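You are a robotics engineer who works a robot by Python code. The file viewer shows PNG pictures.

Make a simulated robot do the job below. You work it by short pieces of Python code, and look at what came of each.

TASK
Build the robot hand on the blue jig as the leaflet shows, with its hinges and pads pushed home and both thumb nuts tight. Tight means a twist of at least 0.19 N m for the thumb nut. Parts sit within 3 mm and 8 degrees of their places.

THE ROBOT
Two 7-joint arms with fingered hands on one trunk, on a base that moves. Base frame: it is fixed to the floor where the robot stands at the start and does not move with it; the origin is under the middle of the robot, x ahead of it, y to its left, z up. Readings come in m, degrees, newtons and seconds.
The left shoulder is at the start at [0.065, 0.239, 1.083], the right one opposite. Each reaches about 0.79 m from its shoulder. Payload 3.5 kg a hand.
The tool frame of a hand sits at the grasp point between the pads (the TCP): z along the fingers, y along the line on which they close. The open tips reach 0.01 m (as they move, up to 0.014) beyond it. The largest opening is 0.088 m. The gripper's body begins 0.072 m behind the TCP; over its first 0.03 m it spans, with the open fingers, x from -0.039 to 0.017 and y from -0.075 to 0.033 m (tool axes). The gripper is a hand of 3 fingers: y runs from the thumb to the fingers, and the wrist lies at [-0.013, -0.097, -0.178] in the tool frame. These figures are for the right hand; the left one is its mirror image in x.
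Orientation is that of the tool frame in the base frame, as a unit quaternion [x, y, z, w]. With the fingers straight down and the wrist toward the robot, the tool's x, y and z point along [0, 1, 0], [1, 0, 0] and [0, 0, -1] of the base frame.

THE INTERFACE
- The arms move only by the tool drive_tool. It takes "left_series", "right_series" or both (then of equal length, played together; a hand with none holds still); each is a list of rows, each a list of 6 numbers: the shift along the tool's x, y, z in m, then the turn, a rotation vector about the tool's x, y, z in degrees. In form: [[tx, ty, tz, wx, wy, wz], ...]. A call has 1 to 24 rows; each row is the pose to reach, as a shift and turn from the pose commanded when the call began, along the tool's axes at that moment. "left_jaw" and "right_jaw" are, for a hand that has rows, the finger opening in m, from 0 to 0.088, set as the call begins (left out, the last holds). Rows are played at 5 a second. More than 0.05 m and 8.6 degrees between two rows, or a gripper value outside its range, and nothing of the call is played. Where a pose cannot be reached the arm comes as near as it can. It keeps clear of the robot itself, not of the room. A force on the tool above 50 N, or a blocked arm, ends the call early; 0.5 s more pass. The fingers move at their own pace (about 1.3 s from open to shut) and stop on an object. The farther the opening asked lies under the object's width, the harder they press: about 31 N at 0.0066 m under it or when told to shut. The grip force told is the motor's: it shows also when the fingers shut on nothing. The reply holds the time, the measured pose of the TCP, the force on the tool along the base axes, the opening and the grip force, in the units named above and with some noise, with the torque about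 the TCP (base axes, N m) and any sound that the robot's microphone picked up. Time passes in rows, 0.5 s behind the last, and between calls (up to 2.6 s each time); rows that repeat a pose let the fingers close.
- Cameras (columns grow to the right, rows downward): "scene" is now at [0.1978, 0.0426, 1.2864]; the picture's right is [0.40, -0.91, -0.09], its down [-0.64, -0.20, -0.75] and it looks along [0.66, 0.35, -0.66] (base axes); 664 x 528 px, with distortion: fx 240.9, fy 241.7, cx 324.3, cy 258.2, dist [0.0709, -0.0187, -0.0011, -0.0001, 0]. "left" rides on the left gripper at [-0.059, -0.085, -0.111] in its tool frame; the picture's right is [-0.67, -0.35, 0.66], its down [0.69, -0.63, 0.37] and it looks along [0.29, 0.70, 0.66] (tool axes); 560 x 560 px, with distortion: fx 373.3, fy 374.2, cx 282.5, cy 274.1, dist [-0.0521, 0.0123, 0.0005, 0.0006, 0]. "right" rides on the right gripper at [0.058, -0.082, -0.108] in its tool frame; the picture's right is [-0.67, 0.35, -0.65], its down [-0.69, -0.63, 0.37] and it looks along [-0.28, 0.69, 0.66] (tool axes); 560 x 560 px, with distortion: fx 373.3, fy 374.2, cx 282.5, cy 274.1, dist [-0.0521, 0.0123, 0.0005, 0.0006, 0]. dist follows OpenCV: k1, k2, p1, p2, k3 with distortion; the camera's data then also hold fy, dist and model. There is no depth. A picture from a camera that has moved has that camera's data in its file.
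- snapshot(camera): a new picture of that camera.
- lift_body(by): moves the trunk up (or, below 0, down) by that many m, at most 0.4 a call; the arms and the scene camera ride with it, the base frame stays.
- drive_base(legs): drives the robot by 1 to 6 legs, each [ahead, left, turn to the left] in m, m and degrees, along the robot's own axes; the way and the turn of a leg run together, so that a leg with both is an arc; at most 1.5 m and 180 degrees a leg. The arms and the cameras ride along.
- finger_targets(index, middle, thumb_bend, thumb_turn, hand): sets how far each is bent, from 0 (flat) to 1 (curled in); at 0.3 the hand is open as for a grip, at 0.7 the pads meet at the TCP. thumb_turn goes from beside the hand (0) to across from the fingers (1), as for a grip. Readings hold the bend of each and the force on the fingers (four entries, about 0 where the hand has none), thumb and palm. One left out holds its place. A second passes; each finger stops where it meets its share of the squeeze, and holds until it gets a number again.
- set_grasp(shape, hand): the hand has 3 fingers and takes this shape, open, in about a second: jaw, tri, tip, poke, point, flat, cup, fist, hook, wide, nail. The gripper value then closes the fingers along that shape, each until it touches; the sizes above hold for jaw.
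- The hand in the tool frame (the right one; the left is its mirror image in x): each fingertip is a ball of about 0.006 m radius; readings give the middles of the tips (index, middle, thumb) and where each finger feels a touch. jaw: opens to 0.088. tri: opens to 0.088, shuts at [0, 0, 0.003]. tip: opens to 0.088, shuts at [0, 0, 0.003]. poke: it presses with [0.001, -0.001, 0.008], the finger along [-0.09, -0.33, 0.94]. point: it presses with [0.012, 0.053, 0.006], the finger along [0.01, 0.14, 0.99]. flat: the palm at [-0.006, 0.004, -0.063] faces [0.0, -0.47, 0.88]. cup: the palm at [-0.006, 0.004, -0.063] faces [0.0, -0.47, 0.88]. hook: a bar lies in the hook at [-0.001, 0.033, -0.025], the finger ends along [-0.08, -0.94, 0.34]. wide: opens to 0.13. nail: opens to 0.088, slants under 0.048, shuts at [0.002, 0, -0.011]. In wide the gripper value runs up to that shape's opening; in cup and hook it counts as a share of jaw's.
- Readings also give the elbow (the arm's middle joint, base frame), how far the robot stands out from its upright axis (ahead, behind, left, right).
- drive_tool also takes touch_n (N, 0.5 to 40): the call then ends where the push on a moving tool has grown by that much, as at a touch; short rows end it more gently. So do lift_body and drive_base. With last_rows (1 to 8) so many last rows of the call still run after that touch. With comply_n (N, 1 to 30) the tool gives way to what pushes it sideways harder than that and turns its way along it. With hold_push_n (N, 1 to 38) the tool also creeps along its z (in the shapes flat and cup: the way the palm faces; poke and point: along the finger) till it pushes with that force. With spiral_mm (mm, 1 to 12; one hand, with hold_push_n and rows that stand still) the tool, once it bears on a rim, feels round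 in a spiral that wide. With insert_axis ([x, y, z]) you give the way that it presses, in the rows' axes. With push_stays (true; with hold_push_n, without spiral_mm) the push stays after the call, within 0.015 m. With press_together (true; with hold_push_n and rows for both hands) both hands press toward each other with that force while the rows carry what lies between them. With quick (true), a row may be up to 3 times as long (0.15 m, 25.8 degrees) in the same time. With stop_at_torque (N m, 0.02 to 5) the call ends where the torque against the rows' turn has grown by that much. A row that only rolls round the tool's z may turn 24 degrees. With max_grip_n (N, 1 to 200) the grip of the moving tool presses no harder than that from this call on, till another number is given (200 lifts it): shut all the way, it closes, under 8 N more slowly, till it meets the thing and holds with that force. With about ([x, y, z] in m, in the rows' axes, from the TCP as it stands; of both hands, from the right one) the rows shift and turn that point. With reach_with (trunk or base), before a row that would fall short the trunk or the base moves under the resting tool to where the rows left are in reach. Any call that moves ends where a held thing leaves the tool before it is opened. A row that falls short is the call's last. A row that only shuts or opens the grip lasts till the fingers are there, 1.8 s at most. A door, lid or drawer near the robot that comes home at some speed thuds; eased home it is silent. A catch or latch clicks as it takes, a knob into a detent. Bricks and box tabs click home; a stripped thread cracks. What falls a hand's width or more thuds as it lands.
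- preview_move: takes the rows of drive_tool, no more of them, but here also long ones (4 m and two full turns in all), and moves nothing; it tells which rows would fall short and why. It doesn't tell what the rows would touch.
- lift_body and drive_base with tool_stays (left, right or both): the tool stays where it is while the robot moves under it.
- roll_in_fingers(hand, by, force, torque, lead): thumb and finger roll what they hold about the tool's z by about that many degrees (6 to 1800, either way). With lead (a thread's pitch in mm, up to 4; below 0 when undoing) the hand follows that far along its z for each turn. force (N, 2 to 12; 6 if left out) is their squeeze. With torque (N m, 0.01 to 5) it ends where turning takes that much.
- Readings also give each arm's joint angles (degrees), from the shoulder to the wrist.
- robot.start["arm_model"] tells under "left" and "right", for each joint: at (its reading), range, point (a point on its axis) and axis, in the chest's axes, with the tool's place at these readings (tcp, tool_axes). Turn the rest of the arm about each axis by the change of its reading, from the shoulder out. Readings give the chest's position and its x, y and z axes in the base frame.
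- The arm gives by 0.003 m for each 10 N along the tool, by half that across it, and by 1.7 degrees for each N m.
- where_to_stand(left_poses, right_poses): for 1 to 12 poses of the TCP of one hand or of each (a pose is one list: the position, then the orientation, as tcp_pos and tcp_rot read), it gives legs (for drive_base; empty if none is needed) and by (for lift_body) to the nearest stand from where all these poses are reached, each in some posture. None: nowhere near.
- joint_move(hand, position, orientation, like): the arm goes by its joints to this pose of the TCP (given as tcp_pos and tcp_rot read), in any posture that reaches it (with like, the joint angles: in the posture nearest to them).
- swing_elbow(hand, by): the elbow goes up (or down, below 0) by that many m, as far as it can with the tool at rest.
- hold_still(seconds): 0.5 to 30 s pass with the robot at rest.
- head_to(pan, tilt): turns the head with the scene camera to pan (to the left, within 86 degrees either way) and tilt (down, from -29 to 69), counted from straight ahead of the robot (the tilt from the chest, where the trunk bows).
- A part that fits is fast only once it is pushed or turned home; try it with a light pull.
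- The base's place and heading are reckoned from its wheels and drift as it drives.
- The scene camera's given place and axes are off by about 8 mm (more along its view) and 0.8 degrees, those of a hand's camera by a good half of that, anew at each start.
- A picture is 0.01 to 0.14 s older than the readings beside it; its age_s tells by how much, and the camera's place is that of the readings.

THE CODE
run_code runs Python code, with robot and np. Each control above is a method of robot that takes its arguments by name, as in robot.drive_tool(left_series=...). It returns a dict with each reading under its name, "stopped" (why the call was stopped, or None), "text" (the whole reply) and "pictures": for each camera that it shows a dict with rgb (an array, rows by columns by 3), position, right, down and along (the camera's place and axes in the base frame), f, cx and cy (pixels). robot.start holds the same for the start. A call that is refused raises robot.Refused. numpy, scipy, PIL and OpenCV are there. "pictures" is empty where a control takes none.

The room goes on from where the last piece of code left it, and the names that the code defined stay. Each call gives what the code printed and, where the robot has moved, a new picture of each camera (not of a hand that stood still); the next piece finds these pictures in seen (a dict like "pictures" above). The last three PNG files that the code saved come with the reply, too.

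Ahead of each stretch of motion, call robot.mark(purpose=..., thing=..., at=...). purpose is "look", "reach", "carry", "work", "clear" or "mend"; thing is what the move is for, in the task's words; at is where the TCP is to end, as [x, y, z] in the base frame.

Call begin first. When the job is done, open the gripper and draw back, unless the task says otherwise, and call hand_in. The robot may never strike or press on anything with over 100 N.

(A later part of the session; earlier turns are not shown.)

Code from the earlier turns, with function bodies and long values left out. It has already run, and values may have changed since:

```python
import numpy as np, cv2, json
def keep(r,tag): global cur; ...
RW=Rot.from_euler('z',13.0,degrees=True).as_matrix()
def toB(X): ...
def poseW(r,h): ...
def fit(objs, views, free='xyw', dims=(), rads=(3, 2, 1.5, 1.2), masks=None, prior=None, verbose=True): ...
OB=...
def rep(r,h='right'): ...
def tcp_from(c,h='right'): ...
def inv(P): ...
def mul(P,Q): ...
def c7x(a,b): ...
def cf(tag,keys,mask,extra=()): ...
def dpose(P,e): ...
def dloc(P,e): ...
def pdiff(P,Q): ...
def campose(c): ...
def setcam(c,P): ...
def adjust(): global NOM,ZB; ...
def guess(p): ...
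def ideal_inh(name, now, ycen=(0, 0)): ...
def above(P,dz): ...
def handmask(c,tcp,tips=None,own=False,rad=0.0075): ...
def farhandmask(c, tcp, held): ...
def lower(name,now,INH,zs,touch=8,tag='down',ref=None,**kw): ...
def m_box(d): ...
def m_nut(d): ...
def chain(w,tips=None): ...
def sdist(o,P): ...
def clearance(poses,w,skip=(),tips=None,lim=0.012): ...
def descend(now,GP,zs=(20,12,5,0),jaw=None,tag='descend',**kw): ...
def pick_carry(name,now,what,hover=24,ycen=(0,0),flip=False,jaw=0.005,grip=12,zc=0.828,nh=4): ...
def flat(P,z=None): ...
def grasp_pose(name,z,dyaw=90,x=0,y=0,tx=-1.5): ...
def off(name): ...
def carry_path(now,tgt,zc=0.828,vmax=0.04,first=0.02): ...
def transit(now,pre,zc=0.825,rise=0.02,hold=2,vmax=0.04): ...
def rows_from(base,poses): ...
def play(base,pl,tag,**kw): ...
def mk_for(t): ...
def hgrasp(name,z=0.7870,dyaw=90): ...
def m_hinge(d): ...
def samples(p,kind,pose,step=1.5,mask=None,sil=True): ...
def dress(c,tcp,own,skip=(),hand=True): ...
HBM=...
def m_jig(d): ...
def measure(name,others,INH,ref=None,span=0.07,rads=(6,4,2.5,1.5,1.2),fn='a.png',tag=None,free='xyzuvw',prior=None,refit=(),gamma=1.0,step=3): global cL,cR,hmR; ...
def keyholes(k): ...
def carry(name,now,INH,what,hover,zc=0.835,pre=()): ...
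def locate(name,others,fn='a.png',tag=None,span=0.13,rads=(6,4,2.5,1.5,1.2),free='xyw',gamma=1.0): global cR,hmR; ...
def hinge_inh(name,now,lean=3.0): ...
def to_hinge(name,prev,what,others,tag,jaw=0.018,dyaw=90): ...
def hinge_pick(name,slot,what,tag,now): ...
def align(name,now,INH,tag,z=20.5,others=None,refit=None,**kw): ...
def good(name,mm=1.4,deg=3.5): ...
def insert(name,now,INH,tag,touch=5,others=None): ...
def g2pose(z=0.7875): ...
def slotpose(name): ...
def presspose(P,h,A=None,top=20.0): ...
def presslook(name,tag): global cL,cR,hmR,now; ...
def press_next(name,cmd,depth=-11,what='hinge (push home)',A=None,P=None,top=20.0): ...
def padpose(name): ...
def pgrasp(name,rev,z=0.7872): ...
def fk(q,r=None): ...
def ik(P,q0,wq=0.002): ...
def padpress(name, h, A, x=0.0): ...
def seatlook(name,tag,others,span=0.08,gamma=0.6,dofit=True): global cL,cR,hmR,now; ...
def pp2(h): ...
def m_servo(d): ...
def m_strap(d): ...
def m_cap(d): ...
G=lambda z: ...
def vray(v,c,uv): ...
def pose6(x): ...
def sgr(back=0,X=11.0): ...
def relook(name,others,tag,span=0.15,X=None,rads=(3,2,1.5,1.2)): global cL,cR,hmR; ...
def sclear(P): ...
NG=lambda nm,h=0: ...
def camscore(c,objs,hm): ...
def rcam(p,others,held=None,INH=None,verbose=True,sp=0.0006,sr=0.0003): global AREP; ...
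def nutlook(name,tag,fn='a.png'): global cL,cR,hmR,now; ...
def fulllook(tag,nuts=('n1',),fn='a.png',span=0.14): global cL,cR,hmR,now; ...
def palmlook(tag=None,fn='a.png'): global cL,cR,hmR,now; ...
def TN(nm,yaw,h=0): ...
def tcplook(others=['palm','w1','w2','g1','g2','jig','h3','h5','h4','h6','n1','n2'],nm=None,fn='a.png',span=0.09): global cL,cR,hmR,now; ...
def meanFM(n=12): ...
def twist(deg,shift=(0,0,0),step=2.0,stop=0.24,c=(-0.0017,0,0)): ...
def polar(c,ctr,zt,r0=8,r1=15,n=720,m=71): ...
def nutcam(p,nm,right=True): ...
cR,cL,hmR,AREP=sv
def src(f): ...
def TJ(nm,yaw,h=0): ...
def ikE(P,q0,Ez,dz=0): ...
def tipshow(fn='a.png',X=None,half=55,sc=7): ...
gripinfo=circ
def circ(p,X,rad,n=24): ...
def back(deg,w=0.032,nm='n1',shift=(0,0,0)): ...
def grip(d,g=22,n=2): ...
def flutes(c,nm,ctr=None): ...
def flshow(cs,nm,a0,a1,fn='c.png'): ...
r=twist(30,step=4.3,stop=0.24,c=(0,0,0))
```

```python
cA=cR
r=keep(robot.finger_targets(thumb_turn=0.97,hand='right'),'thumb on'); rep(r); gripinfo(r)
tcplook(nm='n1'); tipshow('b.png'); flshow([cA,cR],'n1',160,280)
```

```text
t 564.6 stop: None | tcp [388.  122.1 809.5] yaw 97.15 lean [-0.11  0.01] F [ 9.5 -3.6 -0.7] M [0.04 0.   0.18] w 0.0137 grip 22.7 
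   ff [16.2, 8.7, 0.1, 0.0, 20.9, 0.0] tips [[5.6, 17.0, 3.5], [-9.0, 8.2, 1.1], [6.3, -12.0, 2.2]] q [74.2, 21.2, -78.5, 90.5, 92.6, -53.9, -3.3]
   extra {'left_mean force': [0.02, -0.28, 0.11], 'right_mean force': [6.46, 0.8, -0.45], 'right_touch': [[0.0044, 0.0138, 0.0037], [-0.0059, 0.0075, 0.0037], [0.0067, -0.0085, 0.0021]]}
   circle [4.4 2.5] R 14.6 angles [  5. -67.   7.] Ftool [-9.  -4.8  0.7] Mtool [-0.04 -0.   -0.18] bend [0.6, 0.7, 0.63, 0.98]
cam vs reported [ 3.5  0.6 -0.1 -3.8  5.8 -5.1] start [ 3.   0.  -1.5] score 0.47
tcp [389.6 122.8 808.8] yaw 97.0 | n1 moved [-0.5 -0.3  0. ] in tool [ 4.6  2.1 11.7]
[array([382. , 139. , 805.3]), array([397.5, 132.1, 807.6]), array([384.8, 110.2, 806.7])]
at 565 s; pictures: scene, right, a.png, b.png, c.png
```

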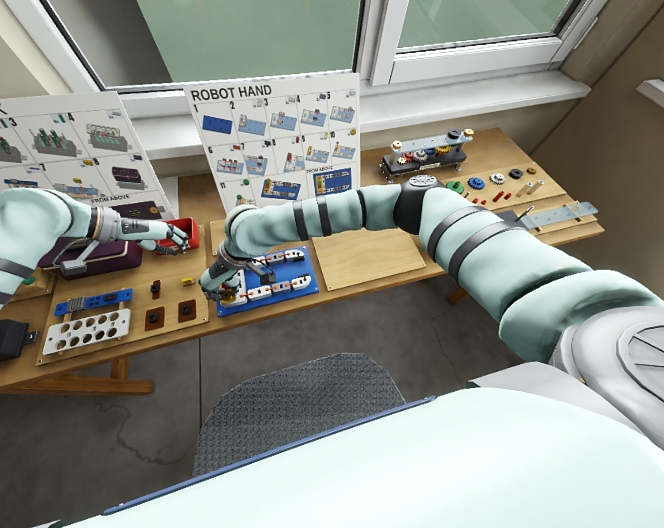

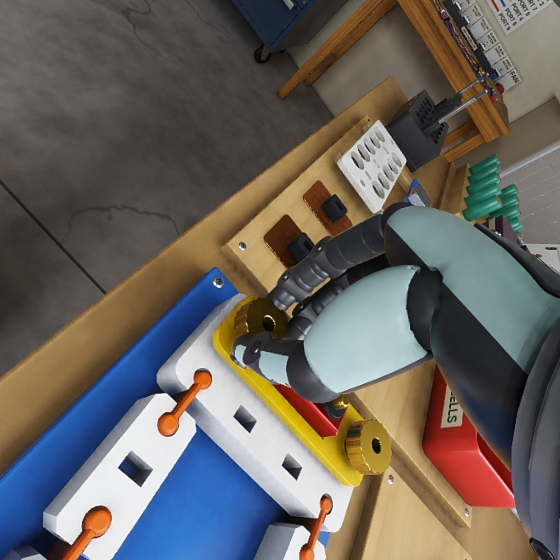

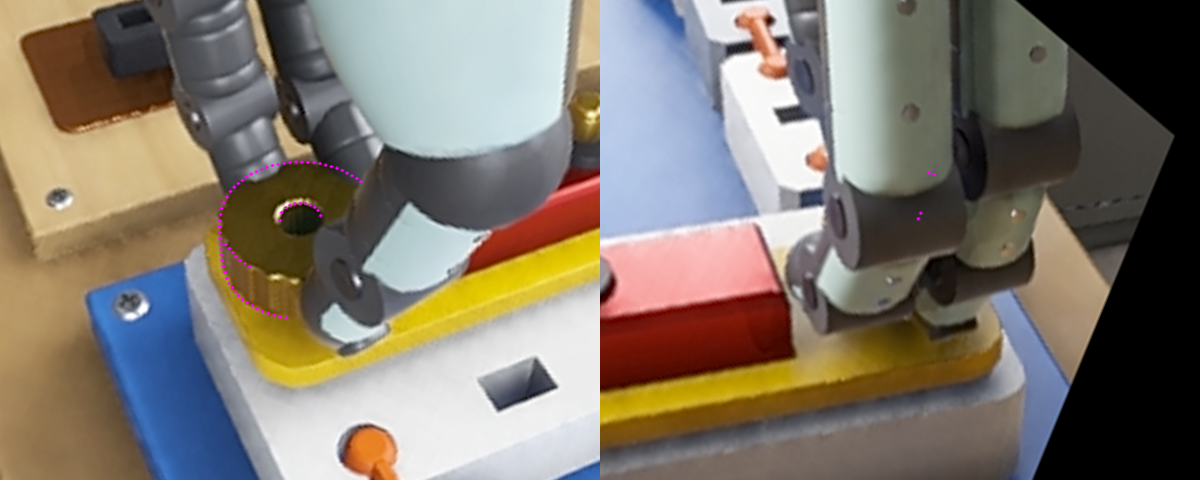

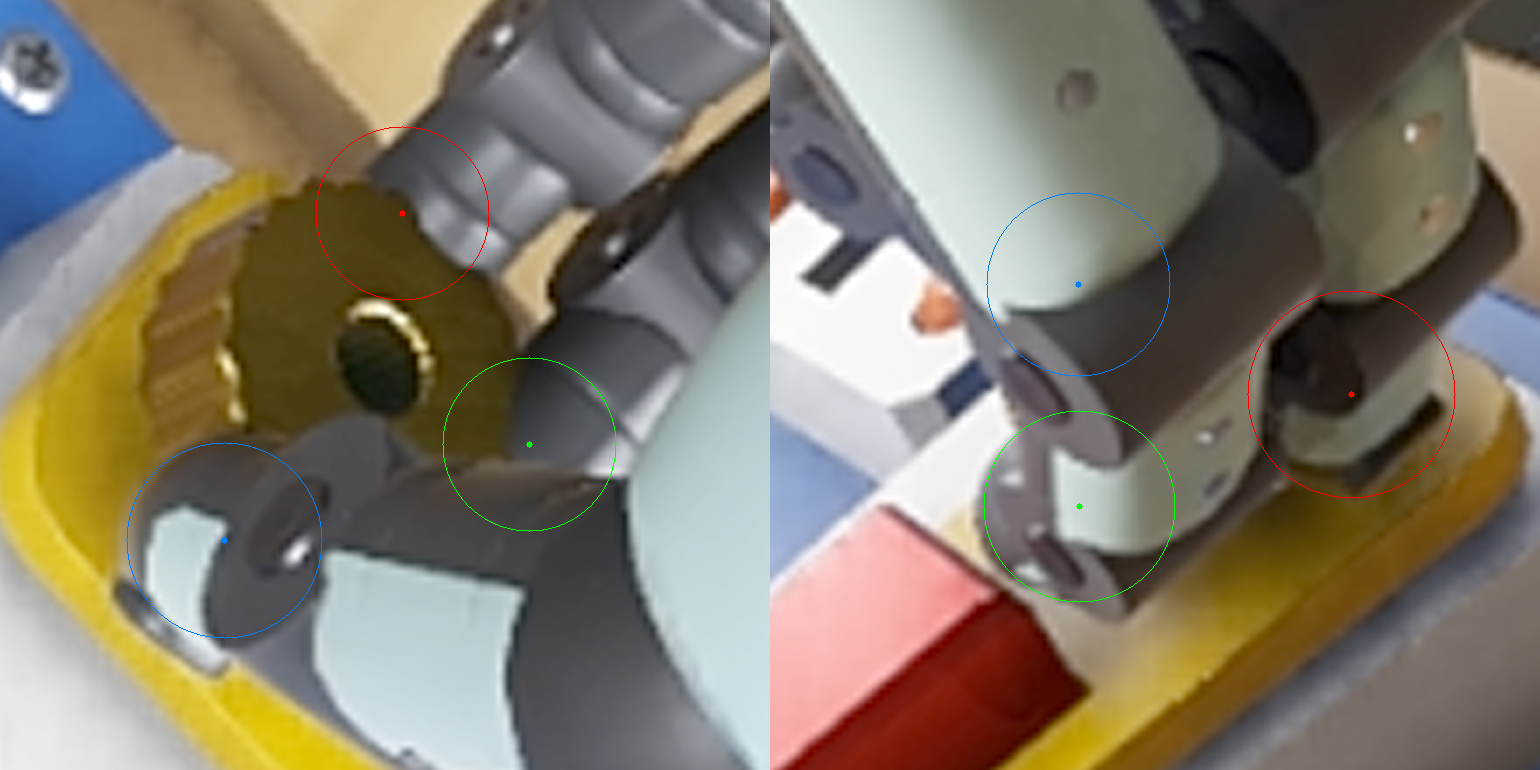

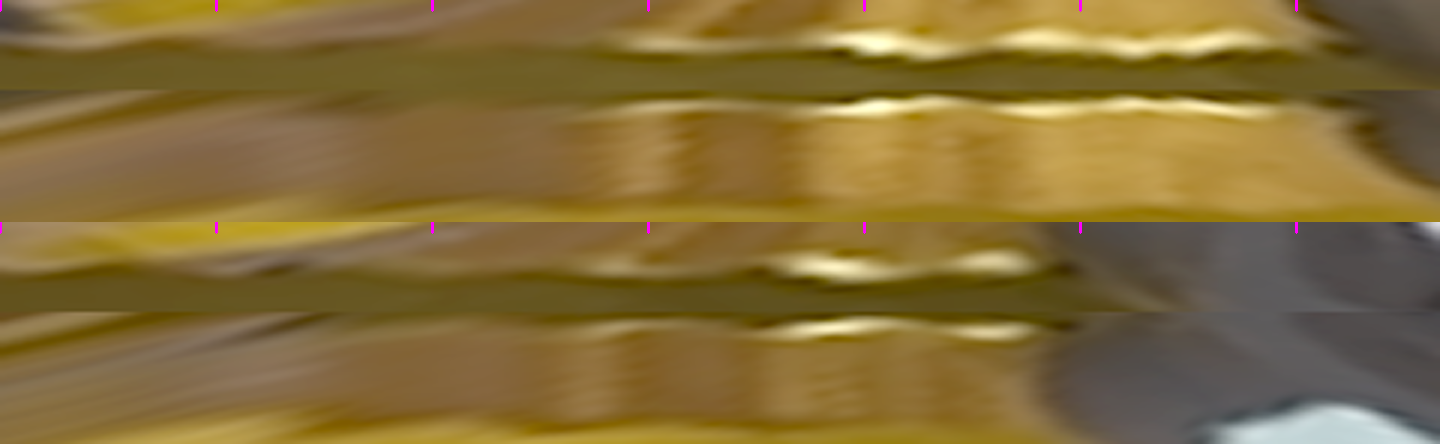

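```python
r=keep(robot.finger_targets(index=0.56,middle=0.555,thumb_bend=0.54,thumb_turn=0.97,hand='right'),'open'); rep(r)
def backf(deg,nm,shift=(0,0,0)):
    n=int(np.ceil(deg/10)); rows=[[float(s*1e-3*i/n) for s in shift]+[0,0,-deg*(0.5-0.5*np.cos(np.pi*i/n))*0.5-deg*i/n*0.5] for i in range(1,n+1)]
    r=keep(robot.drive_tool(right_series=rows),'back'); rep(r); tcplook(nm=nm); return r
r=backf(29,'n1'); tipshow('b.png')
```

```text
t 565.8 stop: None | tcp [383.8 123.  812.1] yaw 97.15 lean [-0.11  0.01] F [ 0.1 -0.2  0.8] M [-0.03  0.01  0.  ] w 0.0314 grip 0.1 
   ff [0.1, 0.0, 0.0, 0.0, 0.0, 0.0] tips [[4.9, 21.5, 3.7], [-9.0, 23.2, 2.6], [3.4, -24.8, 1.9]] q [74.2, 21.1, -78.6, 90.7, 92.4, -53.9, -2.8]
   extra {'left_mean force': [0.24, -0.1, 0.11], 'right_mean force': [2.76, -0.41, -0.35]}
t 566.8 stop: None | tcp [383.4 123.9 811.4] yaw 125.77 lean [-0.4   0.27] F [ 0.4 -0.6 -0.4] M [0.   0.01 0.02] w 0.0311 grip 0.1 
   ff [0.1, 0.0, 0.0, 0.0, 0.1, 0.0] tips [[4.9, 21.3, 2.9], [-9.0, 23.2, 2.6], [3.4, -24.8, 1.9]] q [74.6, 14.4, -74.0, 75.7, 119.6, -72.2, -40.6]
   extra {"right joints allow a turn about the tool's z of": [150.0, -60.0]}
cam vs reported [  1.6  -0.2   0.9  -2.3  -5.3 -10.5] start [ 3.  -1.   0.5] score 0.59
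tcp [386.  124.8 810.3] yaw 125.3 | n1 moved [-0.2 -0.4  0. ] in tool [ 1.2  0.2 13.2]
[array([369.7, 139.3, 807.4]), array([379.9, 148.9, 807.7]), array([397.6, 102.6, 808.3])]
at 567 s; pictures: scene, right, a.png, b.png
```

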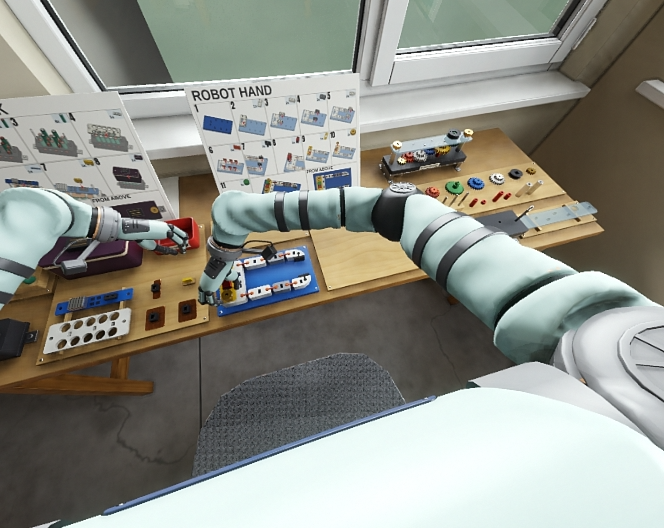

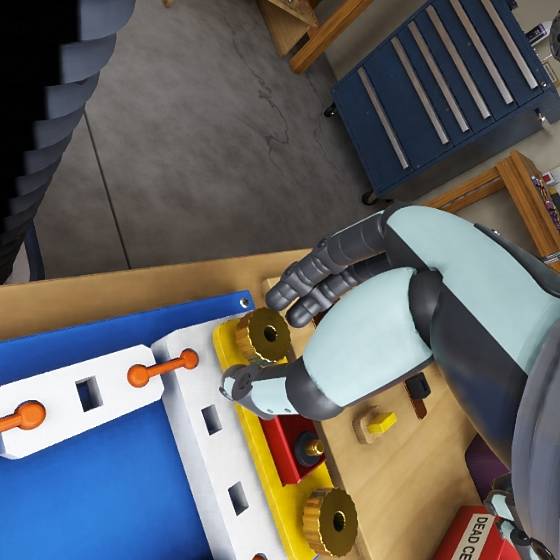

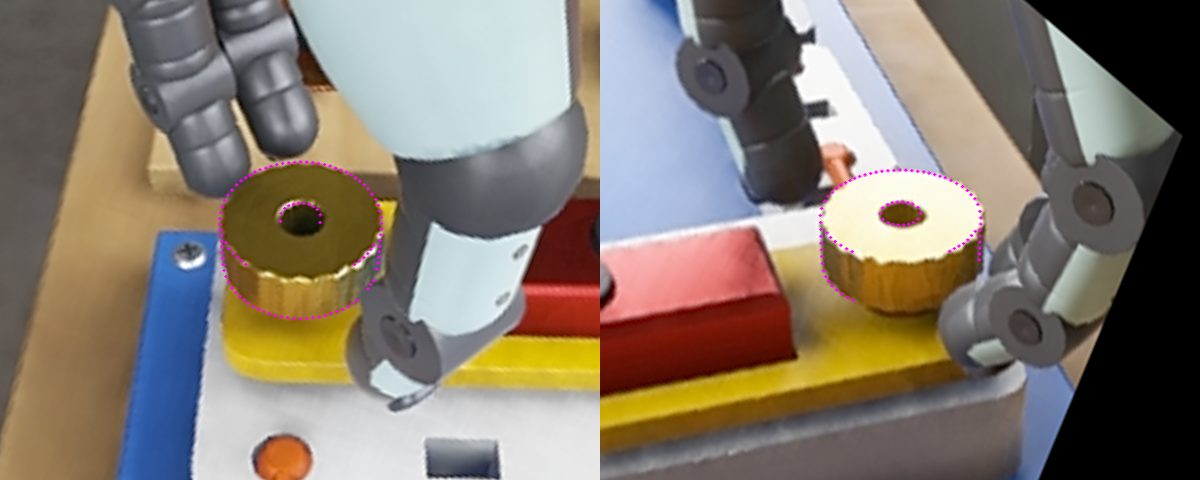

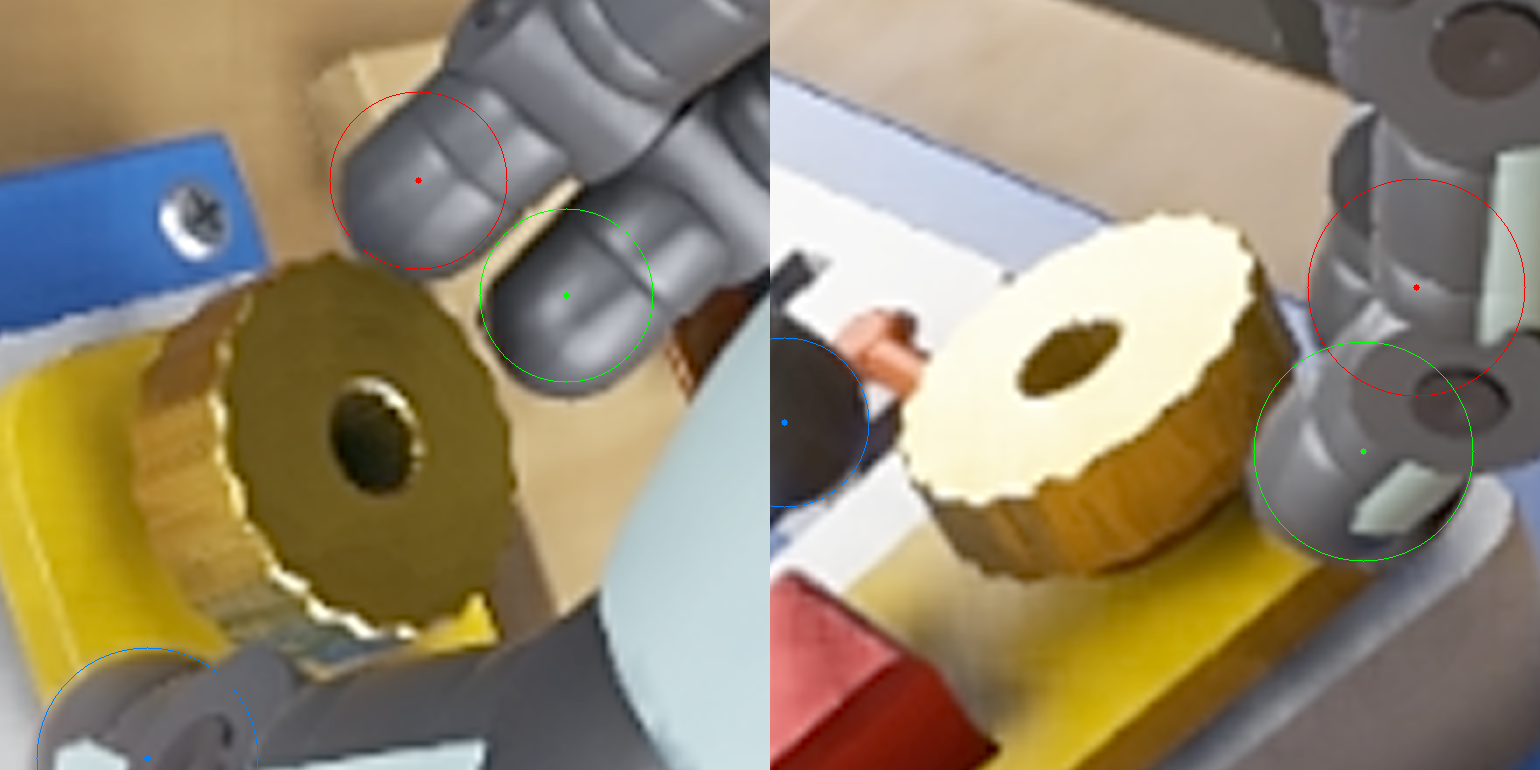

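```python
def Tc(r):
    t=np.array(r['right_fingertips'])[:,:2]; s=np.linalg.solve(np.c_[2*t,np.ones(3)],(t**2).sum(1)); c=s[:2]
    A=poseW(r,'right')[1]; F=A.T@(np.array(r['right_wrist_force'])@RW); M=A.T@(np.array(r['right_wrist_torque'])@RW)
    return -(M[2]-(c[0]*F[1]-c[1]*F[0]))
r=grip((1.9,0.4,1.6),g=25,n=3)
r=twist(20,step=4,stop=0.24,c=(0,0,0)); gripinfo(r); print('T',Tc(r))
tcplook(nm='n1'); cA=cR
r=keep(robot.finger_targets(thumb_turn=1.0,hand='right'),'thumb on'); rep(r); gripinfo(r); print('T',Tc(r))
tcplook(nm='n1'); tipshow('b.png'); flshow([cA,cR],'n1',160,280)
```

```text
t 567.9 stop: None | tcp [380.4 123.8 808.3] yaw 125.56 lean [-0.27  0.18] F [-0.4  2.3  1.8] M [-0.01 -0.01  0.04] w 0.0174 grip 16.1 
   ff [0.5, 2.4, 0.1, 0.0, 0.8, 0.1] tips [[4.9, 14.6, 2.7], [-8.8, 12.0, 3.9], [-0.3, -18.5, 3.3]] q [74.3, 14.5, -74.3, 76.3, 118.9, -71.7, -40.2]
   extra {'left_mean force': [0.34, -0.27, -0.3], 'right_mean force': [-0.97, 0.21, 0.19], 'right_touch': [[0.0033, 0.0091, 0.0031], [-0.0084, 0.0086, 0.0048], [-0.0006, -0.0134, 0.0034]], "right joints allow a turn about the tool's z of": [150.0, -70.0]}
   circle [ 0.9 -1.7] R 16.8 angles [ 14. -35.  -4.] Ftool [-1.1  2.1 -1.8] Mtool [ 0.01  0.   -0.04] bend [0.63, 0.64, 0.59, 1.0]
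t 569.4 stop: None | tcp [377.6 122.5 808.5] yaw 106.18 lean [-0.23 -0.01] F [-7.3  0.4  0.4] M [0.02 0.06 0.13] w 0.0122 grip 24.7 
   ff [18.9, 11.0, 0.0, 0.0, 21.7, 0.0] tips [[3.9, 9.2, 2.3], [-11.2, 13.4, 3.5], [-3.1, -15.5, 2.1]] q [74.0, 19.7, -77.7, 87.3, 101.8, -57.3, -16.5]
   extra {'right_touch': [[0.0022, 0.007, 0.003], [-0.0104, 0.0101, 0.0029], [-0.0029, -0.0105, 0.0022]], "right joints allow a turn about the tool's z of": [130.0, -90.0]}
   circle [-7.1 -1. ] R 15.0 angles [ 47. -16.  15.] Ftool [ 6.9  2.4 -0.4] Mtool [-0.04  0.05 -0.13] bend [0.68, 0.63, 0.6, 1.0]
T 0.12040621680150024
cam vs reported [  0.2  -0.9  -2.   -4.5 -17.5   7.8] start [ 2.  -1.  -1.5] score 0.47
tcp [378.5 123.9 807.2] yaw 106.7 | n1 moved [ 0.  -0.5  0. ] in tool [-6.4 -1.6 10.3]
t 570.2 stop: None | tcp [380.1 122.5 810.2] yaw 106.32 lean [-0.12  0.11] F [-2.5  2.2  0. ] M [ 0.08 -0.02  0.1 ] w 0.0095 grip 21.4 
   ff [13.6, 11.3, 0.0, 0.0, 18.5, 0.0] tips [[5.8, 9.5, 3.2], [-8.3, 14.3, 3.9], [3.1, -15.0, 2.5]] q [74.0, 19.7, -77.5, 87.1, 102.0, -57.4, -16.8]
   extra {'left_mean force': [0.09, -0.53, -0.18], 'right_mean force': [-5.57, 0.65, -0.18], 'right_touch': [[0.0042, 0.0079, 0.0029], [-0.008, 0.0109, 0.0038], [0.0023, -0.0099, 0.0022]]}
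   circle [-5.9 -1.6] R 16.1 angles [46. -9. 34.] Ftool [1.7 2.8 0. ] Mtool [-0.07 -0.04 -0.1 ] bend [0.66, 0.63, 0.61, 1.0]
T 0.08654120333442311
cam vs reported [  1.1   1.3  -1.8  -2.5 -13.5   8.3] start [2.  1.  0.5] score 0.47
tcp [380.5 123.9 807.5] yaw 106.8 | n1 moved [ 0.3 -0.5  0. ] in tool [-4.8 -1.1 10.4]
[array([372.2, 131.3, 804.2]), array([384.3, 140. , 803.6]), array([381.8, 108.6, 805. ])]
at 570 s; pictures: scene, right, a.png, b.png, c.png
```

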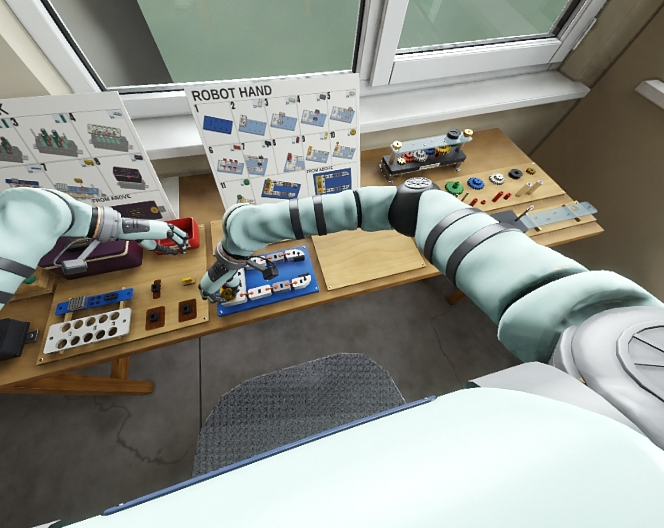

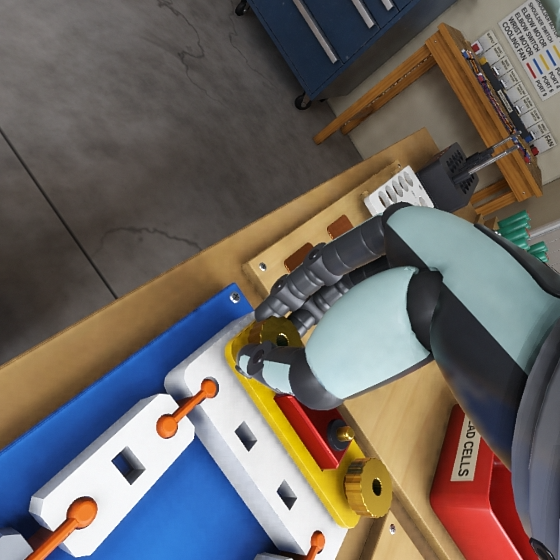

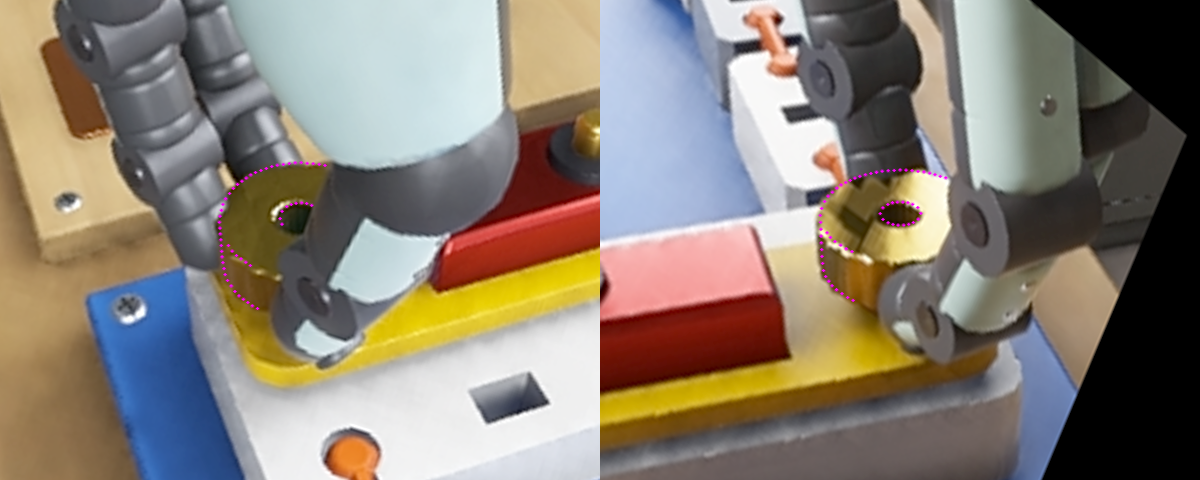

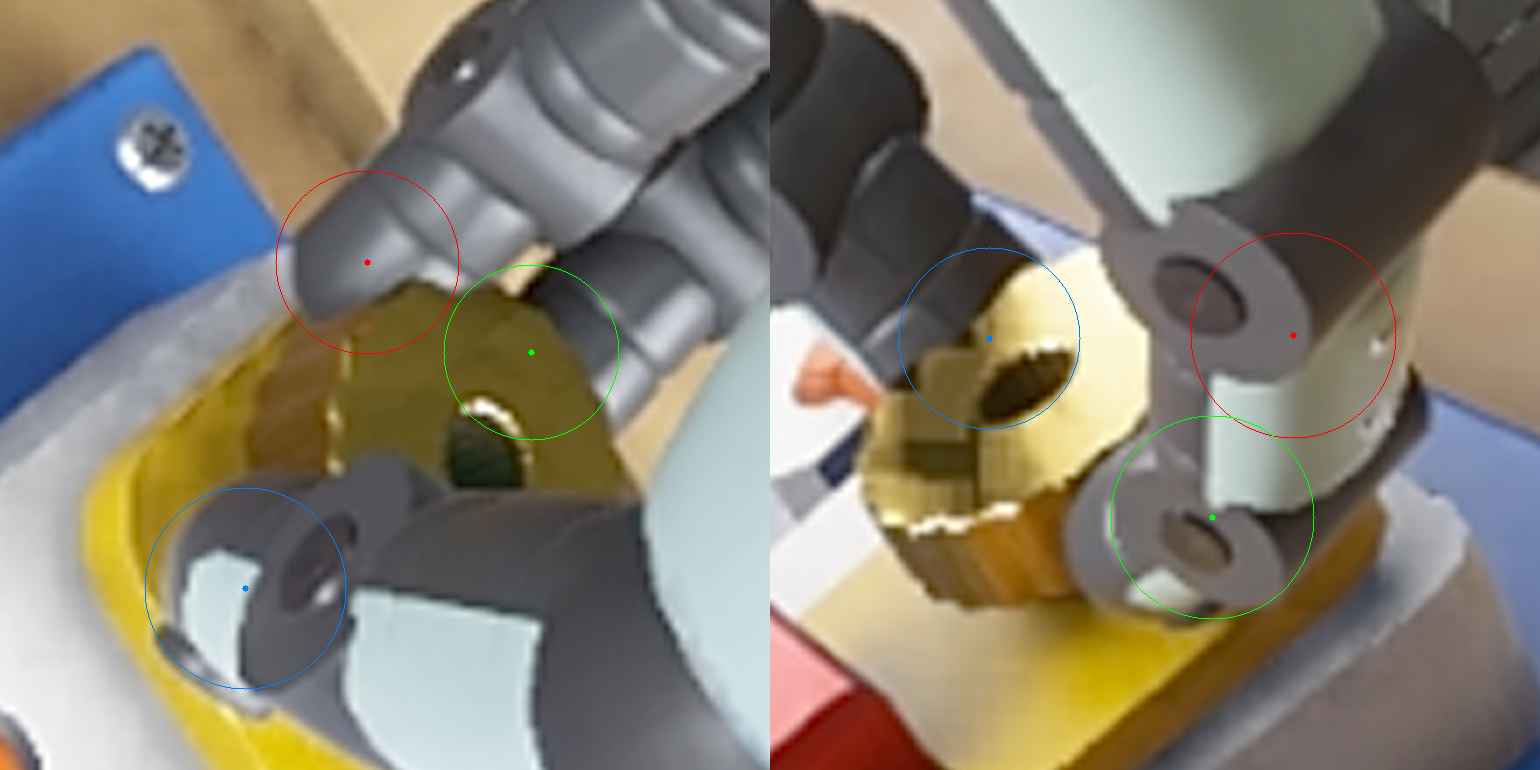

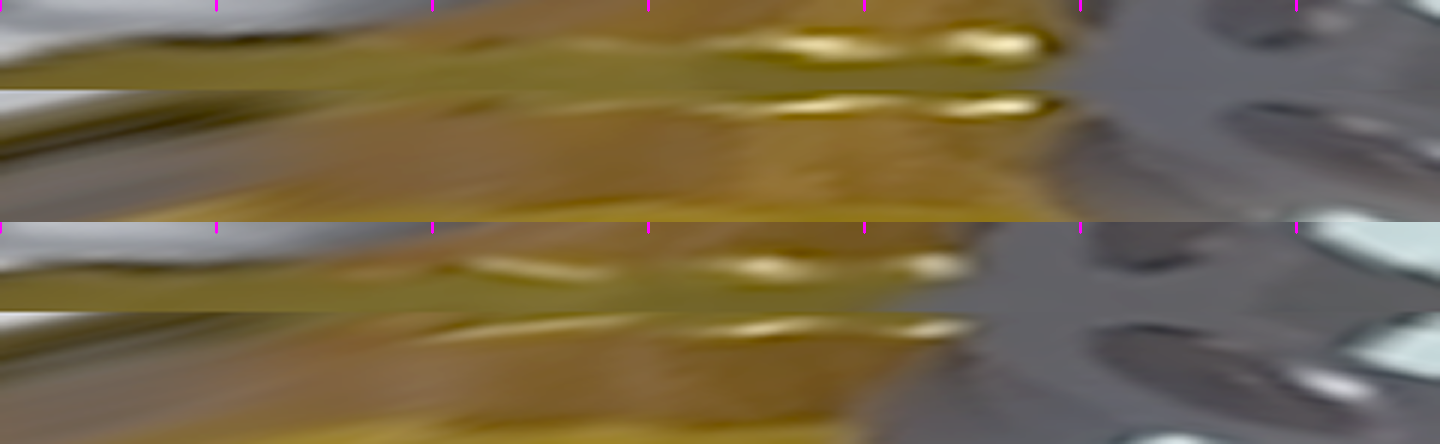

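```python
robot.mark(purpose="mend", thing="near thumb nut", at=list(toB(TJ('n1',115)[0])))
r=keep(robot.finger_targets(index=0.55,middle=0.55,thumb_bend=0.54,hand='right'),'open'); rep(r)
r=keep(robot.drive_tool(right_series=[[-0.0003,0,-0.007,0,0,-2],[-0.0008,0,-0.018,0,0,-6],[-0.001,0,-0.026,0,0,-9]]),'up'); rep(r)
r=keep(robot.set_grasp(shape='tip',hand='right'),'tip'); rep(r)
tcplook(nm='n1')
```

```text
t 571.2 stop: None | tcp [381.2 121.9 809.3] yaw 106.18 lean [-0.11 -0.  ] F [-0.7  0.1 -0.2] M [-0.02  0.    0.01] w 0.0334 grip 0.0 
   ff [0.0, 0.1, 0.0, 0.0, 0.0, 0.1] tips [[5.2, 22.4, 4.2], [-8.2, 23.4, 2.7], [0.3, -24.8, 3.0]] q [74.1, 19.8, -77.6, 87.2, 101.7, -57.4, -16.4]
   extra {'left_mean force': [0.28, 0.04, -0.02], 'right_mean force': [-0.89, 0.33, 0.14]}
t 572.1 stop: None | tcp [380.9 124.  835.1] yaw 114.92 lean [0.08 0.35] F [-0.4 -0.8 -0.2] M [ 0.    0.   -0.02] w 0.0319 grip 0.0 
   ff [0.1, 0.0, 0.0, 0.0, 0.1, 0.0] tips [[5.2, 22.4, 4.2], [-8.2, 23.4, 2.7], [0.4, -24.3, 2.5]] q [76.4, 19.1, -74.8, 85.4, 111.8, -64.4, -25.5]
   extra {"right joints allow a turn about the tool's z of": [130.0, -90.0]}
t 573.0 stop: None | tcp [381. 124. 835.] yaw 114.81 lean [0.08 0.35] F [-0.3  0.3  0.2] M [-0.03 -0.02 -0.01] w 0.0777 grip 0.1 
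   ff [0.1, 0.1, 0.1, 0.0, 0.0, 0.0] tips [[1.1, 47.1, 3.1], [-6.5, -3.3, -37.5], [-0.4, -48.6, 2.0]] q [76.4, 19.1, -74.9, 85.4, 111.7, -64.4, -25.4]
cam vs reported [ 2.7 -0.6 -0.2 -2.7  2.1  7.1] start [ 2.  -1.   0.5] score 0.51
tcp [382.5 124.3 834.8] yaw 115.3 | n1 moved [0. 0. 0.] in tool [-2.6 -0.9 37.7]
at 585 s; pictures: scene, right, a.png
```

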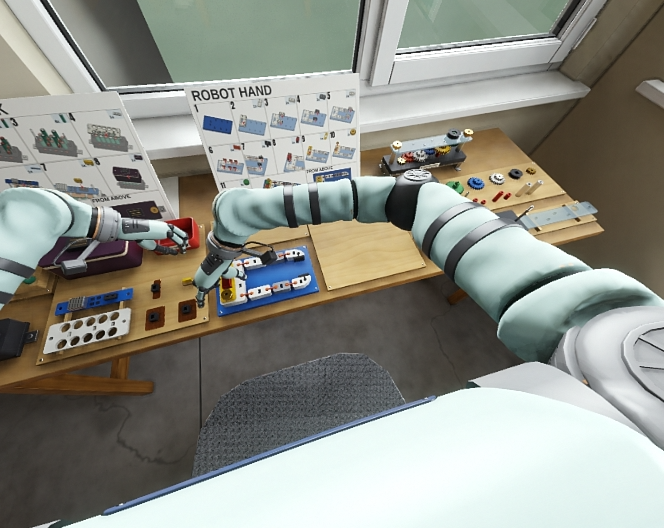

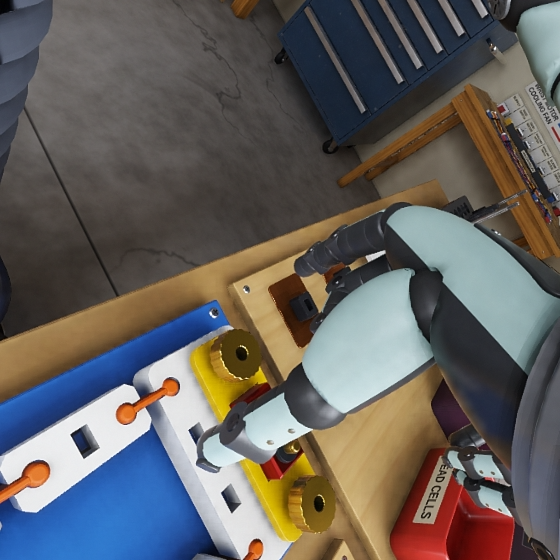

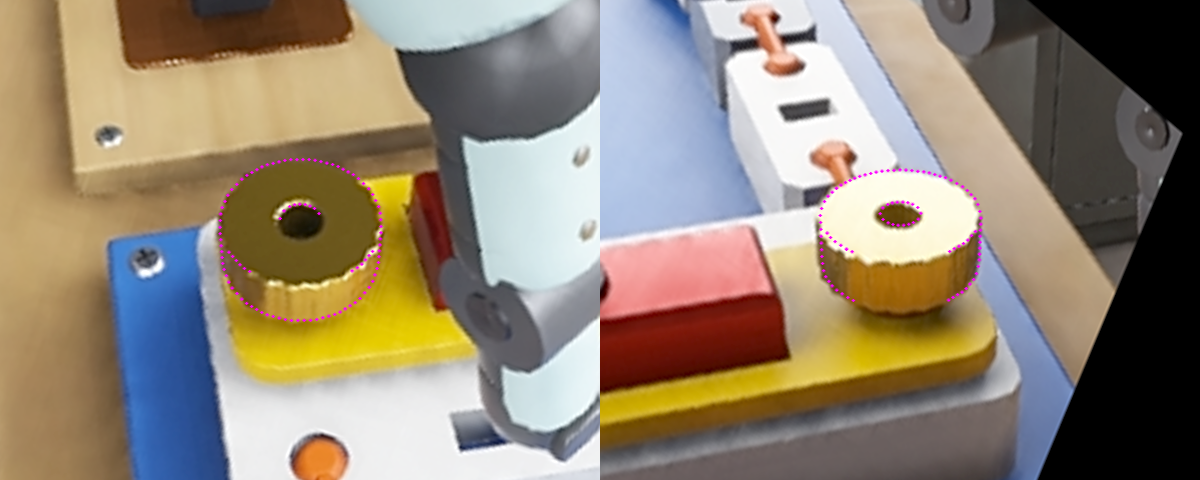

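```python
robot.mark(purpose="reach", thing="near thumb nut", at=list(toB(TJ('n1',115)[0])))
d=np.array([-0.0023,-0.0006,0.0262])
r=keep(robot.drive_tool(right_series=[[float(v) for v in np.r_[d[:2]*a,d[2]*b,0,0,0]] for a,b in((0.6,0.15),(1,0.45),(1,0.8),(1,1))],right_jaw=0.030),'down n1'); rep(r)
tcplook(nm='n1'); tipshow('b.png')
```

```text
t 587.5 stop: None | tcp [386.5 122.9 808.4] yaw 114.81 lean [-0.16  0.44] F [ 0.4 -0.8 -0.6] M [-0.01  0.    0.02] w 0.0354 grip 11.2 
   ff [0.0, 0.0, 0.1, 0.1, 0.0, 0.0] tips [[0.3, 22.3, 3.7], [-7.1, -2.5, -40.0], [0.4, -26.1, 2.7]] q [74.4, 17.4, -76.3, 81.3, 111.2, -62.6, -29.8]
   extra {"right joints allow a turn about the tool's z of": [140.0, -70.0]}
cam vs reported [ 2.6 -1.2 -0.2 -0.3 -3.3  4.5] start [ 3.   0.  -1.5] score 0.47
tcp [386.6 124.4 807.2] yaw 115.0 | n1 moved [-0.1 -0.2  0. ] in tool [ 1.4  0.7 10.1]
[array([376.9, 144.6, 803.6]), array([394. , 124.9, 847.3]), array([397.3, 100.6, 804.4])]
at 587 s; pictures: scene, right, a.png, b.png
```

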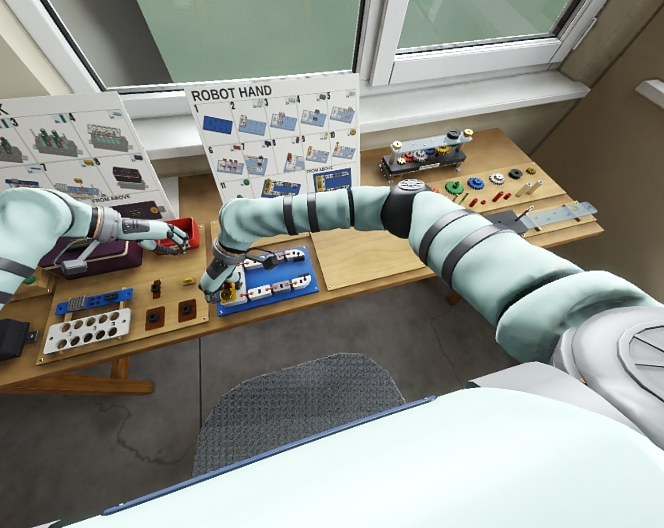

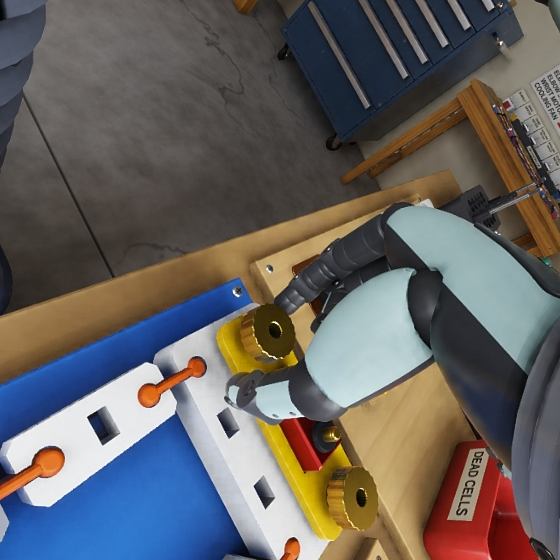

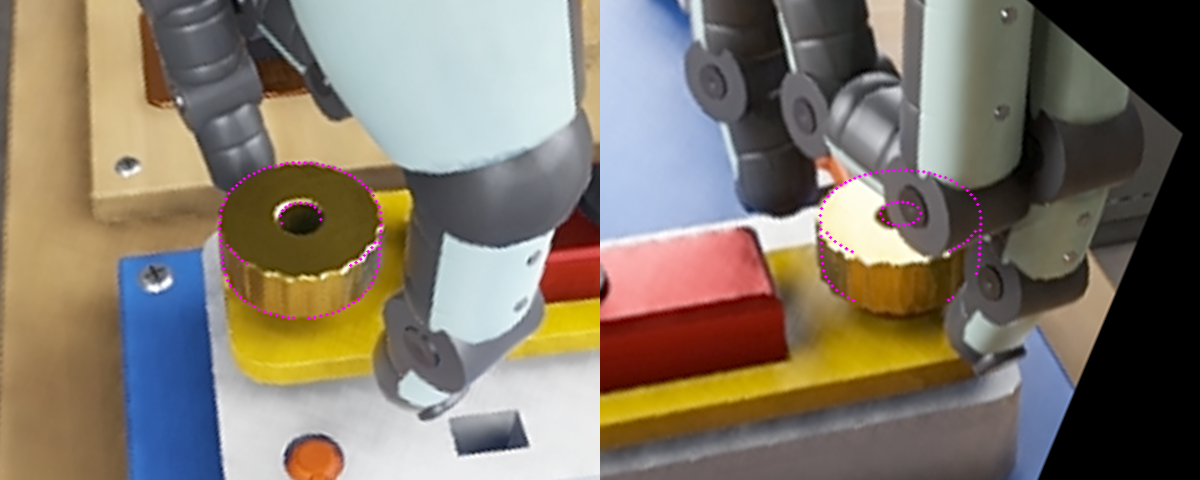

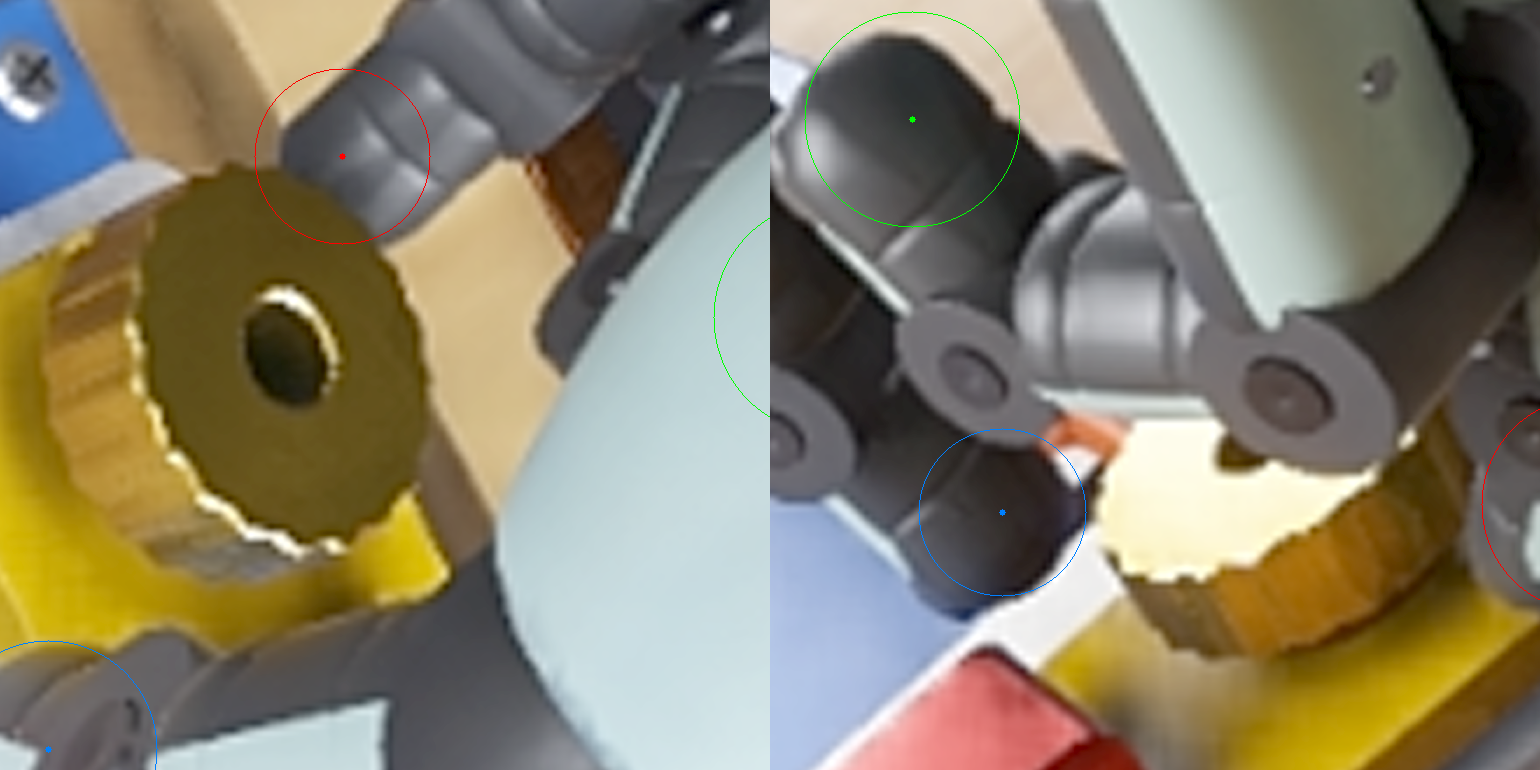

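```python
def pinfo(r):
    A=poseW(r,'right')[1]; F=A.T@(np.array(r['right_wrist_force'])@RW); M=A.T@(np.array(r['right_wrist_torque'])@RW)
    t=np.array(r['right_fingertips'])*1000; ff=r['right_finger forces']
    print('   index',t[0].round(1),'thumb',t[2].round(1),'n',ff[0],ff[4],'Ftool',F.round(1),'Mtool',M.round(2),'touch',r.get('right_touch'),'bend',r['right_bend'])
    return F,M
def plook(nm,r=None):
    r=r or cur; tcplook(nm=nm); Pn=tcp_from(cR)
    o=[OB[nm][0],OB[nm][1]]; fit([o],[dress(cR,Pn,True,skip=[nm]),dress(cL,Pn,False,skip=[nm])],'xy',masks=[HBM,None],rads=(4,3,2,1.5,1.2),verbose=False)
    c=mul(inv(Pn),o[1])[0]*1000-[0.5,0,0]; t=np.array(r['right_fingertips'])*1000
    A=poseW(r,'right')[1]; F=A.T@(np.array(r['right_wrist_force'])@RW); M=A.T@(np.array(r['right_wrist_torque'])@RW)
    T=-(M[2]-(c[0]*F[1]-c[1]*F[0])*1e-3)
    print('   centre',c.round(1),'a_i %.0f a_t %.0f'%(np.degrees(np.arctan2(t[0,0]-c[0],t[0,1]-c[1])),np.degrees(np.arctan2(t[2,0]-c[0],c[1]-t[2,1]))),'T %.3f'%T)
    tipshow('b.png',X=o[1][0]+[0,0,0.009]); return c
robot.mark(purpose="work", thing="near thumb nut", at=list(toB(TJ('n1',90)[0])))
d=[0.0010,0.0007,-0.0012,0,0,0]
r=keep(robot.drive_tool(right_series=[d]*4,right_jaw=0.0,max_grip_n=40),'pinch'); rep(r); pinfo(r); c=plook('n1')
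```

```text
t 588.8 stop: None | tcp [383.4 122.5 807.6] yaw 114.81 lean [-0.15  0.33] F [-7.7 -5.6  0. ] M [-0.   -0.01  0.04] w 0.0214 grip 31.4 
   ff [23.9, 0.0, 0.1, 0.1, 24.6, 0.1] tips [[4.2, 14.6, 2.6], [-6.4, -2.3, -42.2], [2.1, -13.1, 2.6]] q [74.4, 17.6, -76.5, 82.0, 110.9, -62.4, -29.2]
   extra {'left_mean force': [0.02, 0.01, -0.02], 'right_mean force': [0.26, -1.27, -0.16], 'right_touch': [[0.0039, 0.0118, 0.0035], None, [0.0006, -0.0102, 0.0022]], "right joints allow a turn about the tool's z of": [140.0, -80.0]}
   index [ 4.2 14.6  2.6] thumb [  2.1 -13.1   2.6] n 23.9 24.6 Ftool [ 9.3 -1.9 -0. ] Mtool [ 0.01 -0.01 -0.04] touch [[0.0039, 0.0118, 0.0035], None, [0.0006, -0.0102, 0.0022]] bend [0.64, 0.95, 0.62, 1.0]
cam vs reported [ 1.9 -1.1 -1.7 -0.  -2.2  2.3] start [ 2.  -1.  -1.5] score 0.31
tcp [382.3 123.2 807.1] yaw 115.1 | n1 moved [0.7 0.1 0. ] in tool [-3.9 -0.1 10.1]
   centre [-4.4 -0.1 10.1] a_i 30 a_t 27 T 0.049
[array([372.4, 134.7, 804.6]), array([389.1, 123.6, 849.3]), array([386. , 110.5, 804.5])]
at 589 s; pictures: scene, right, a.png, b.png
```

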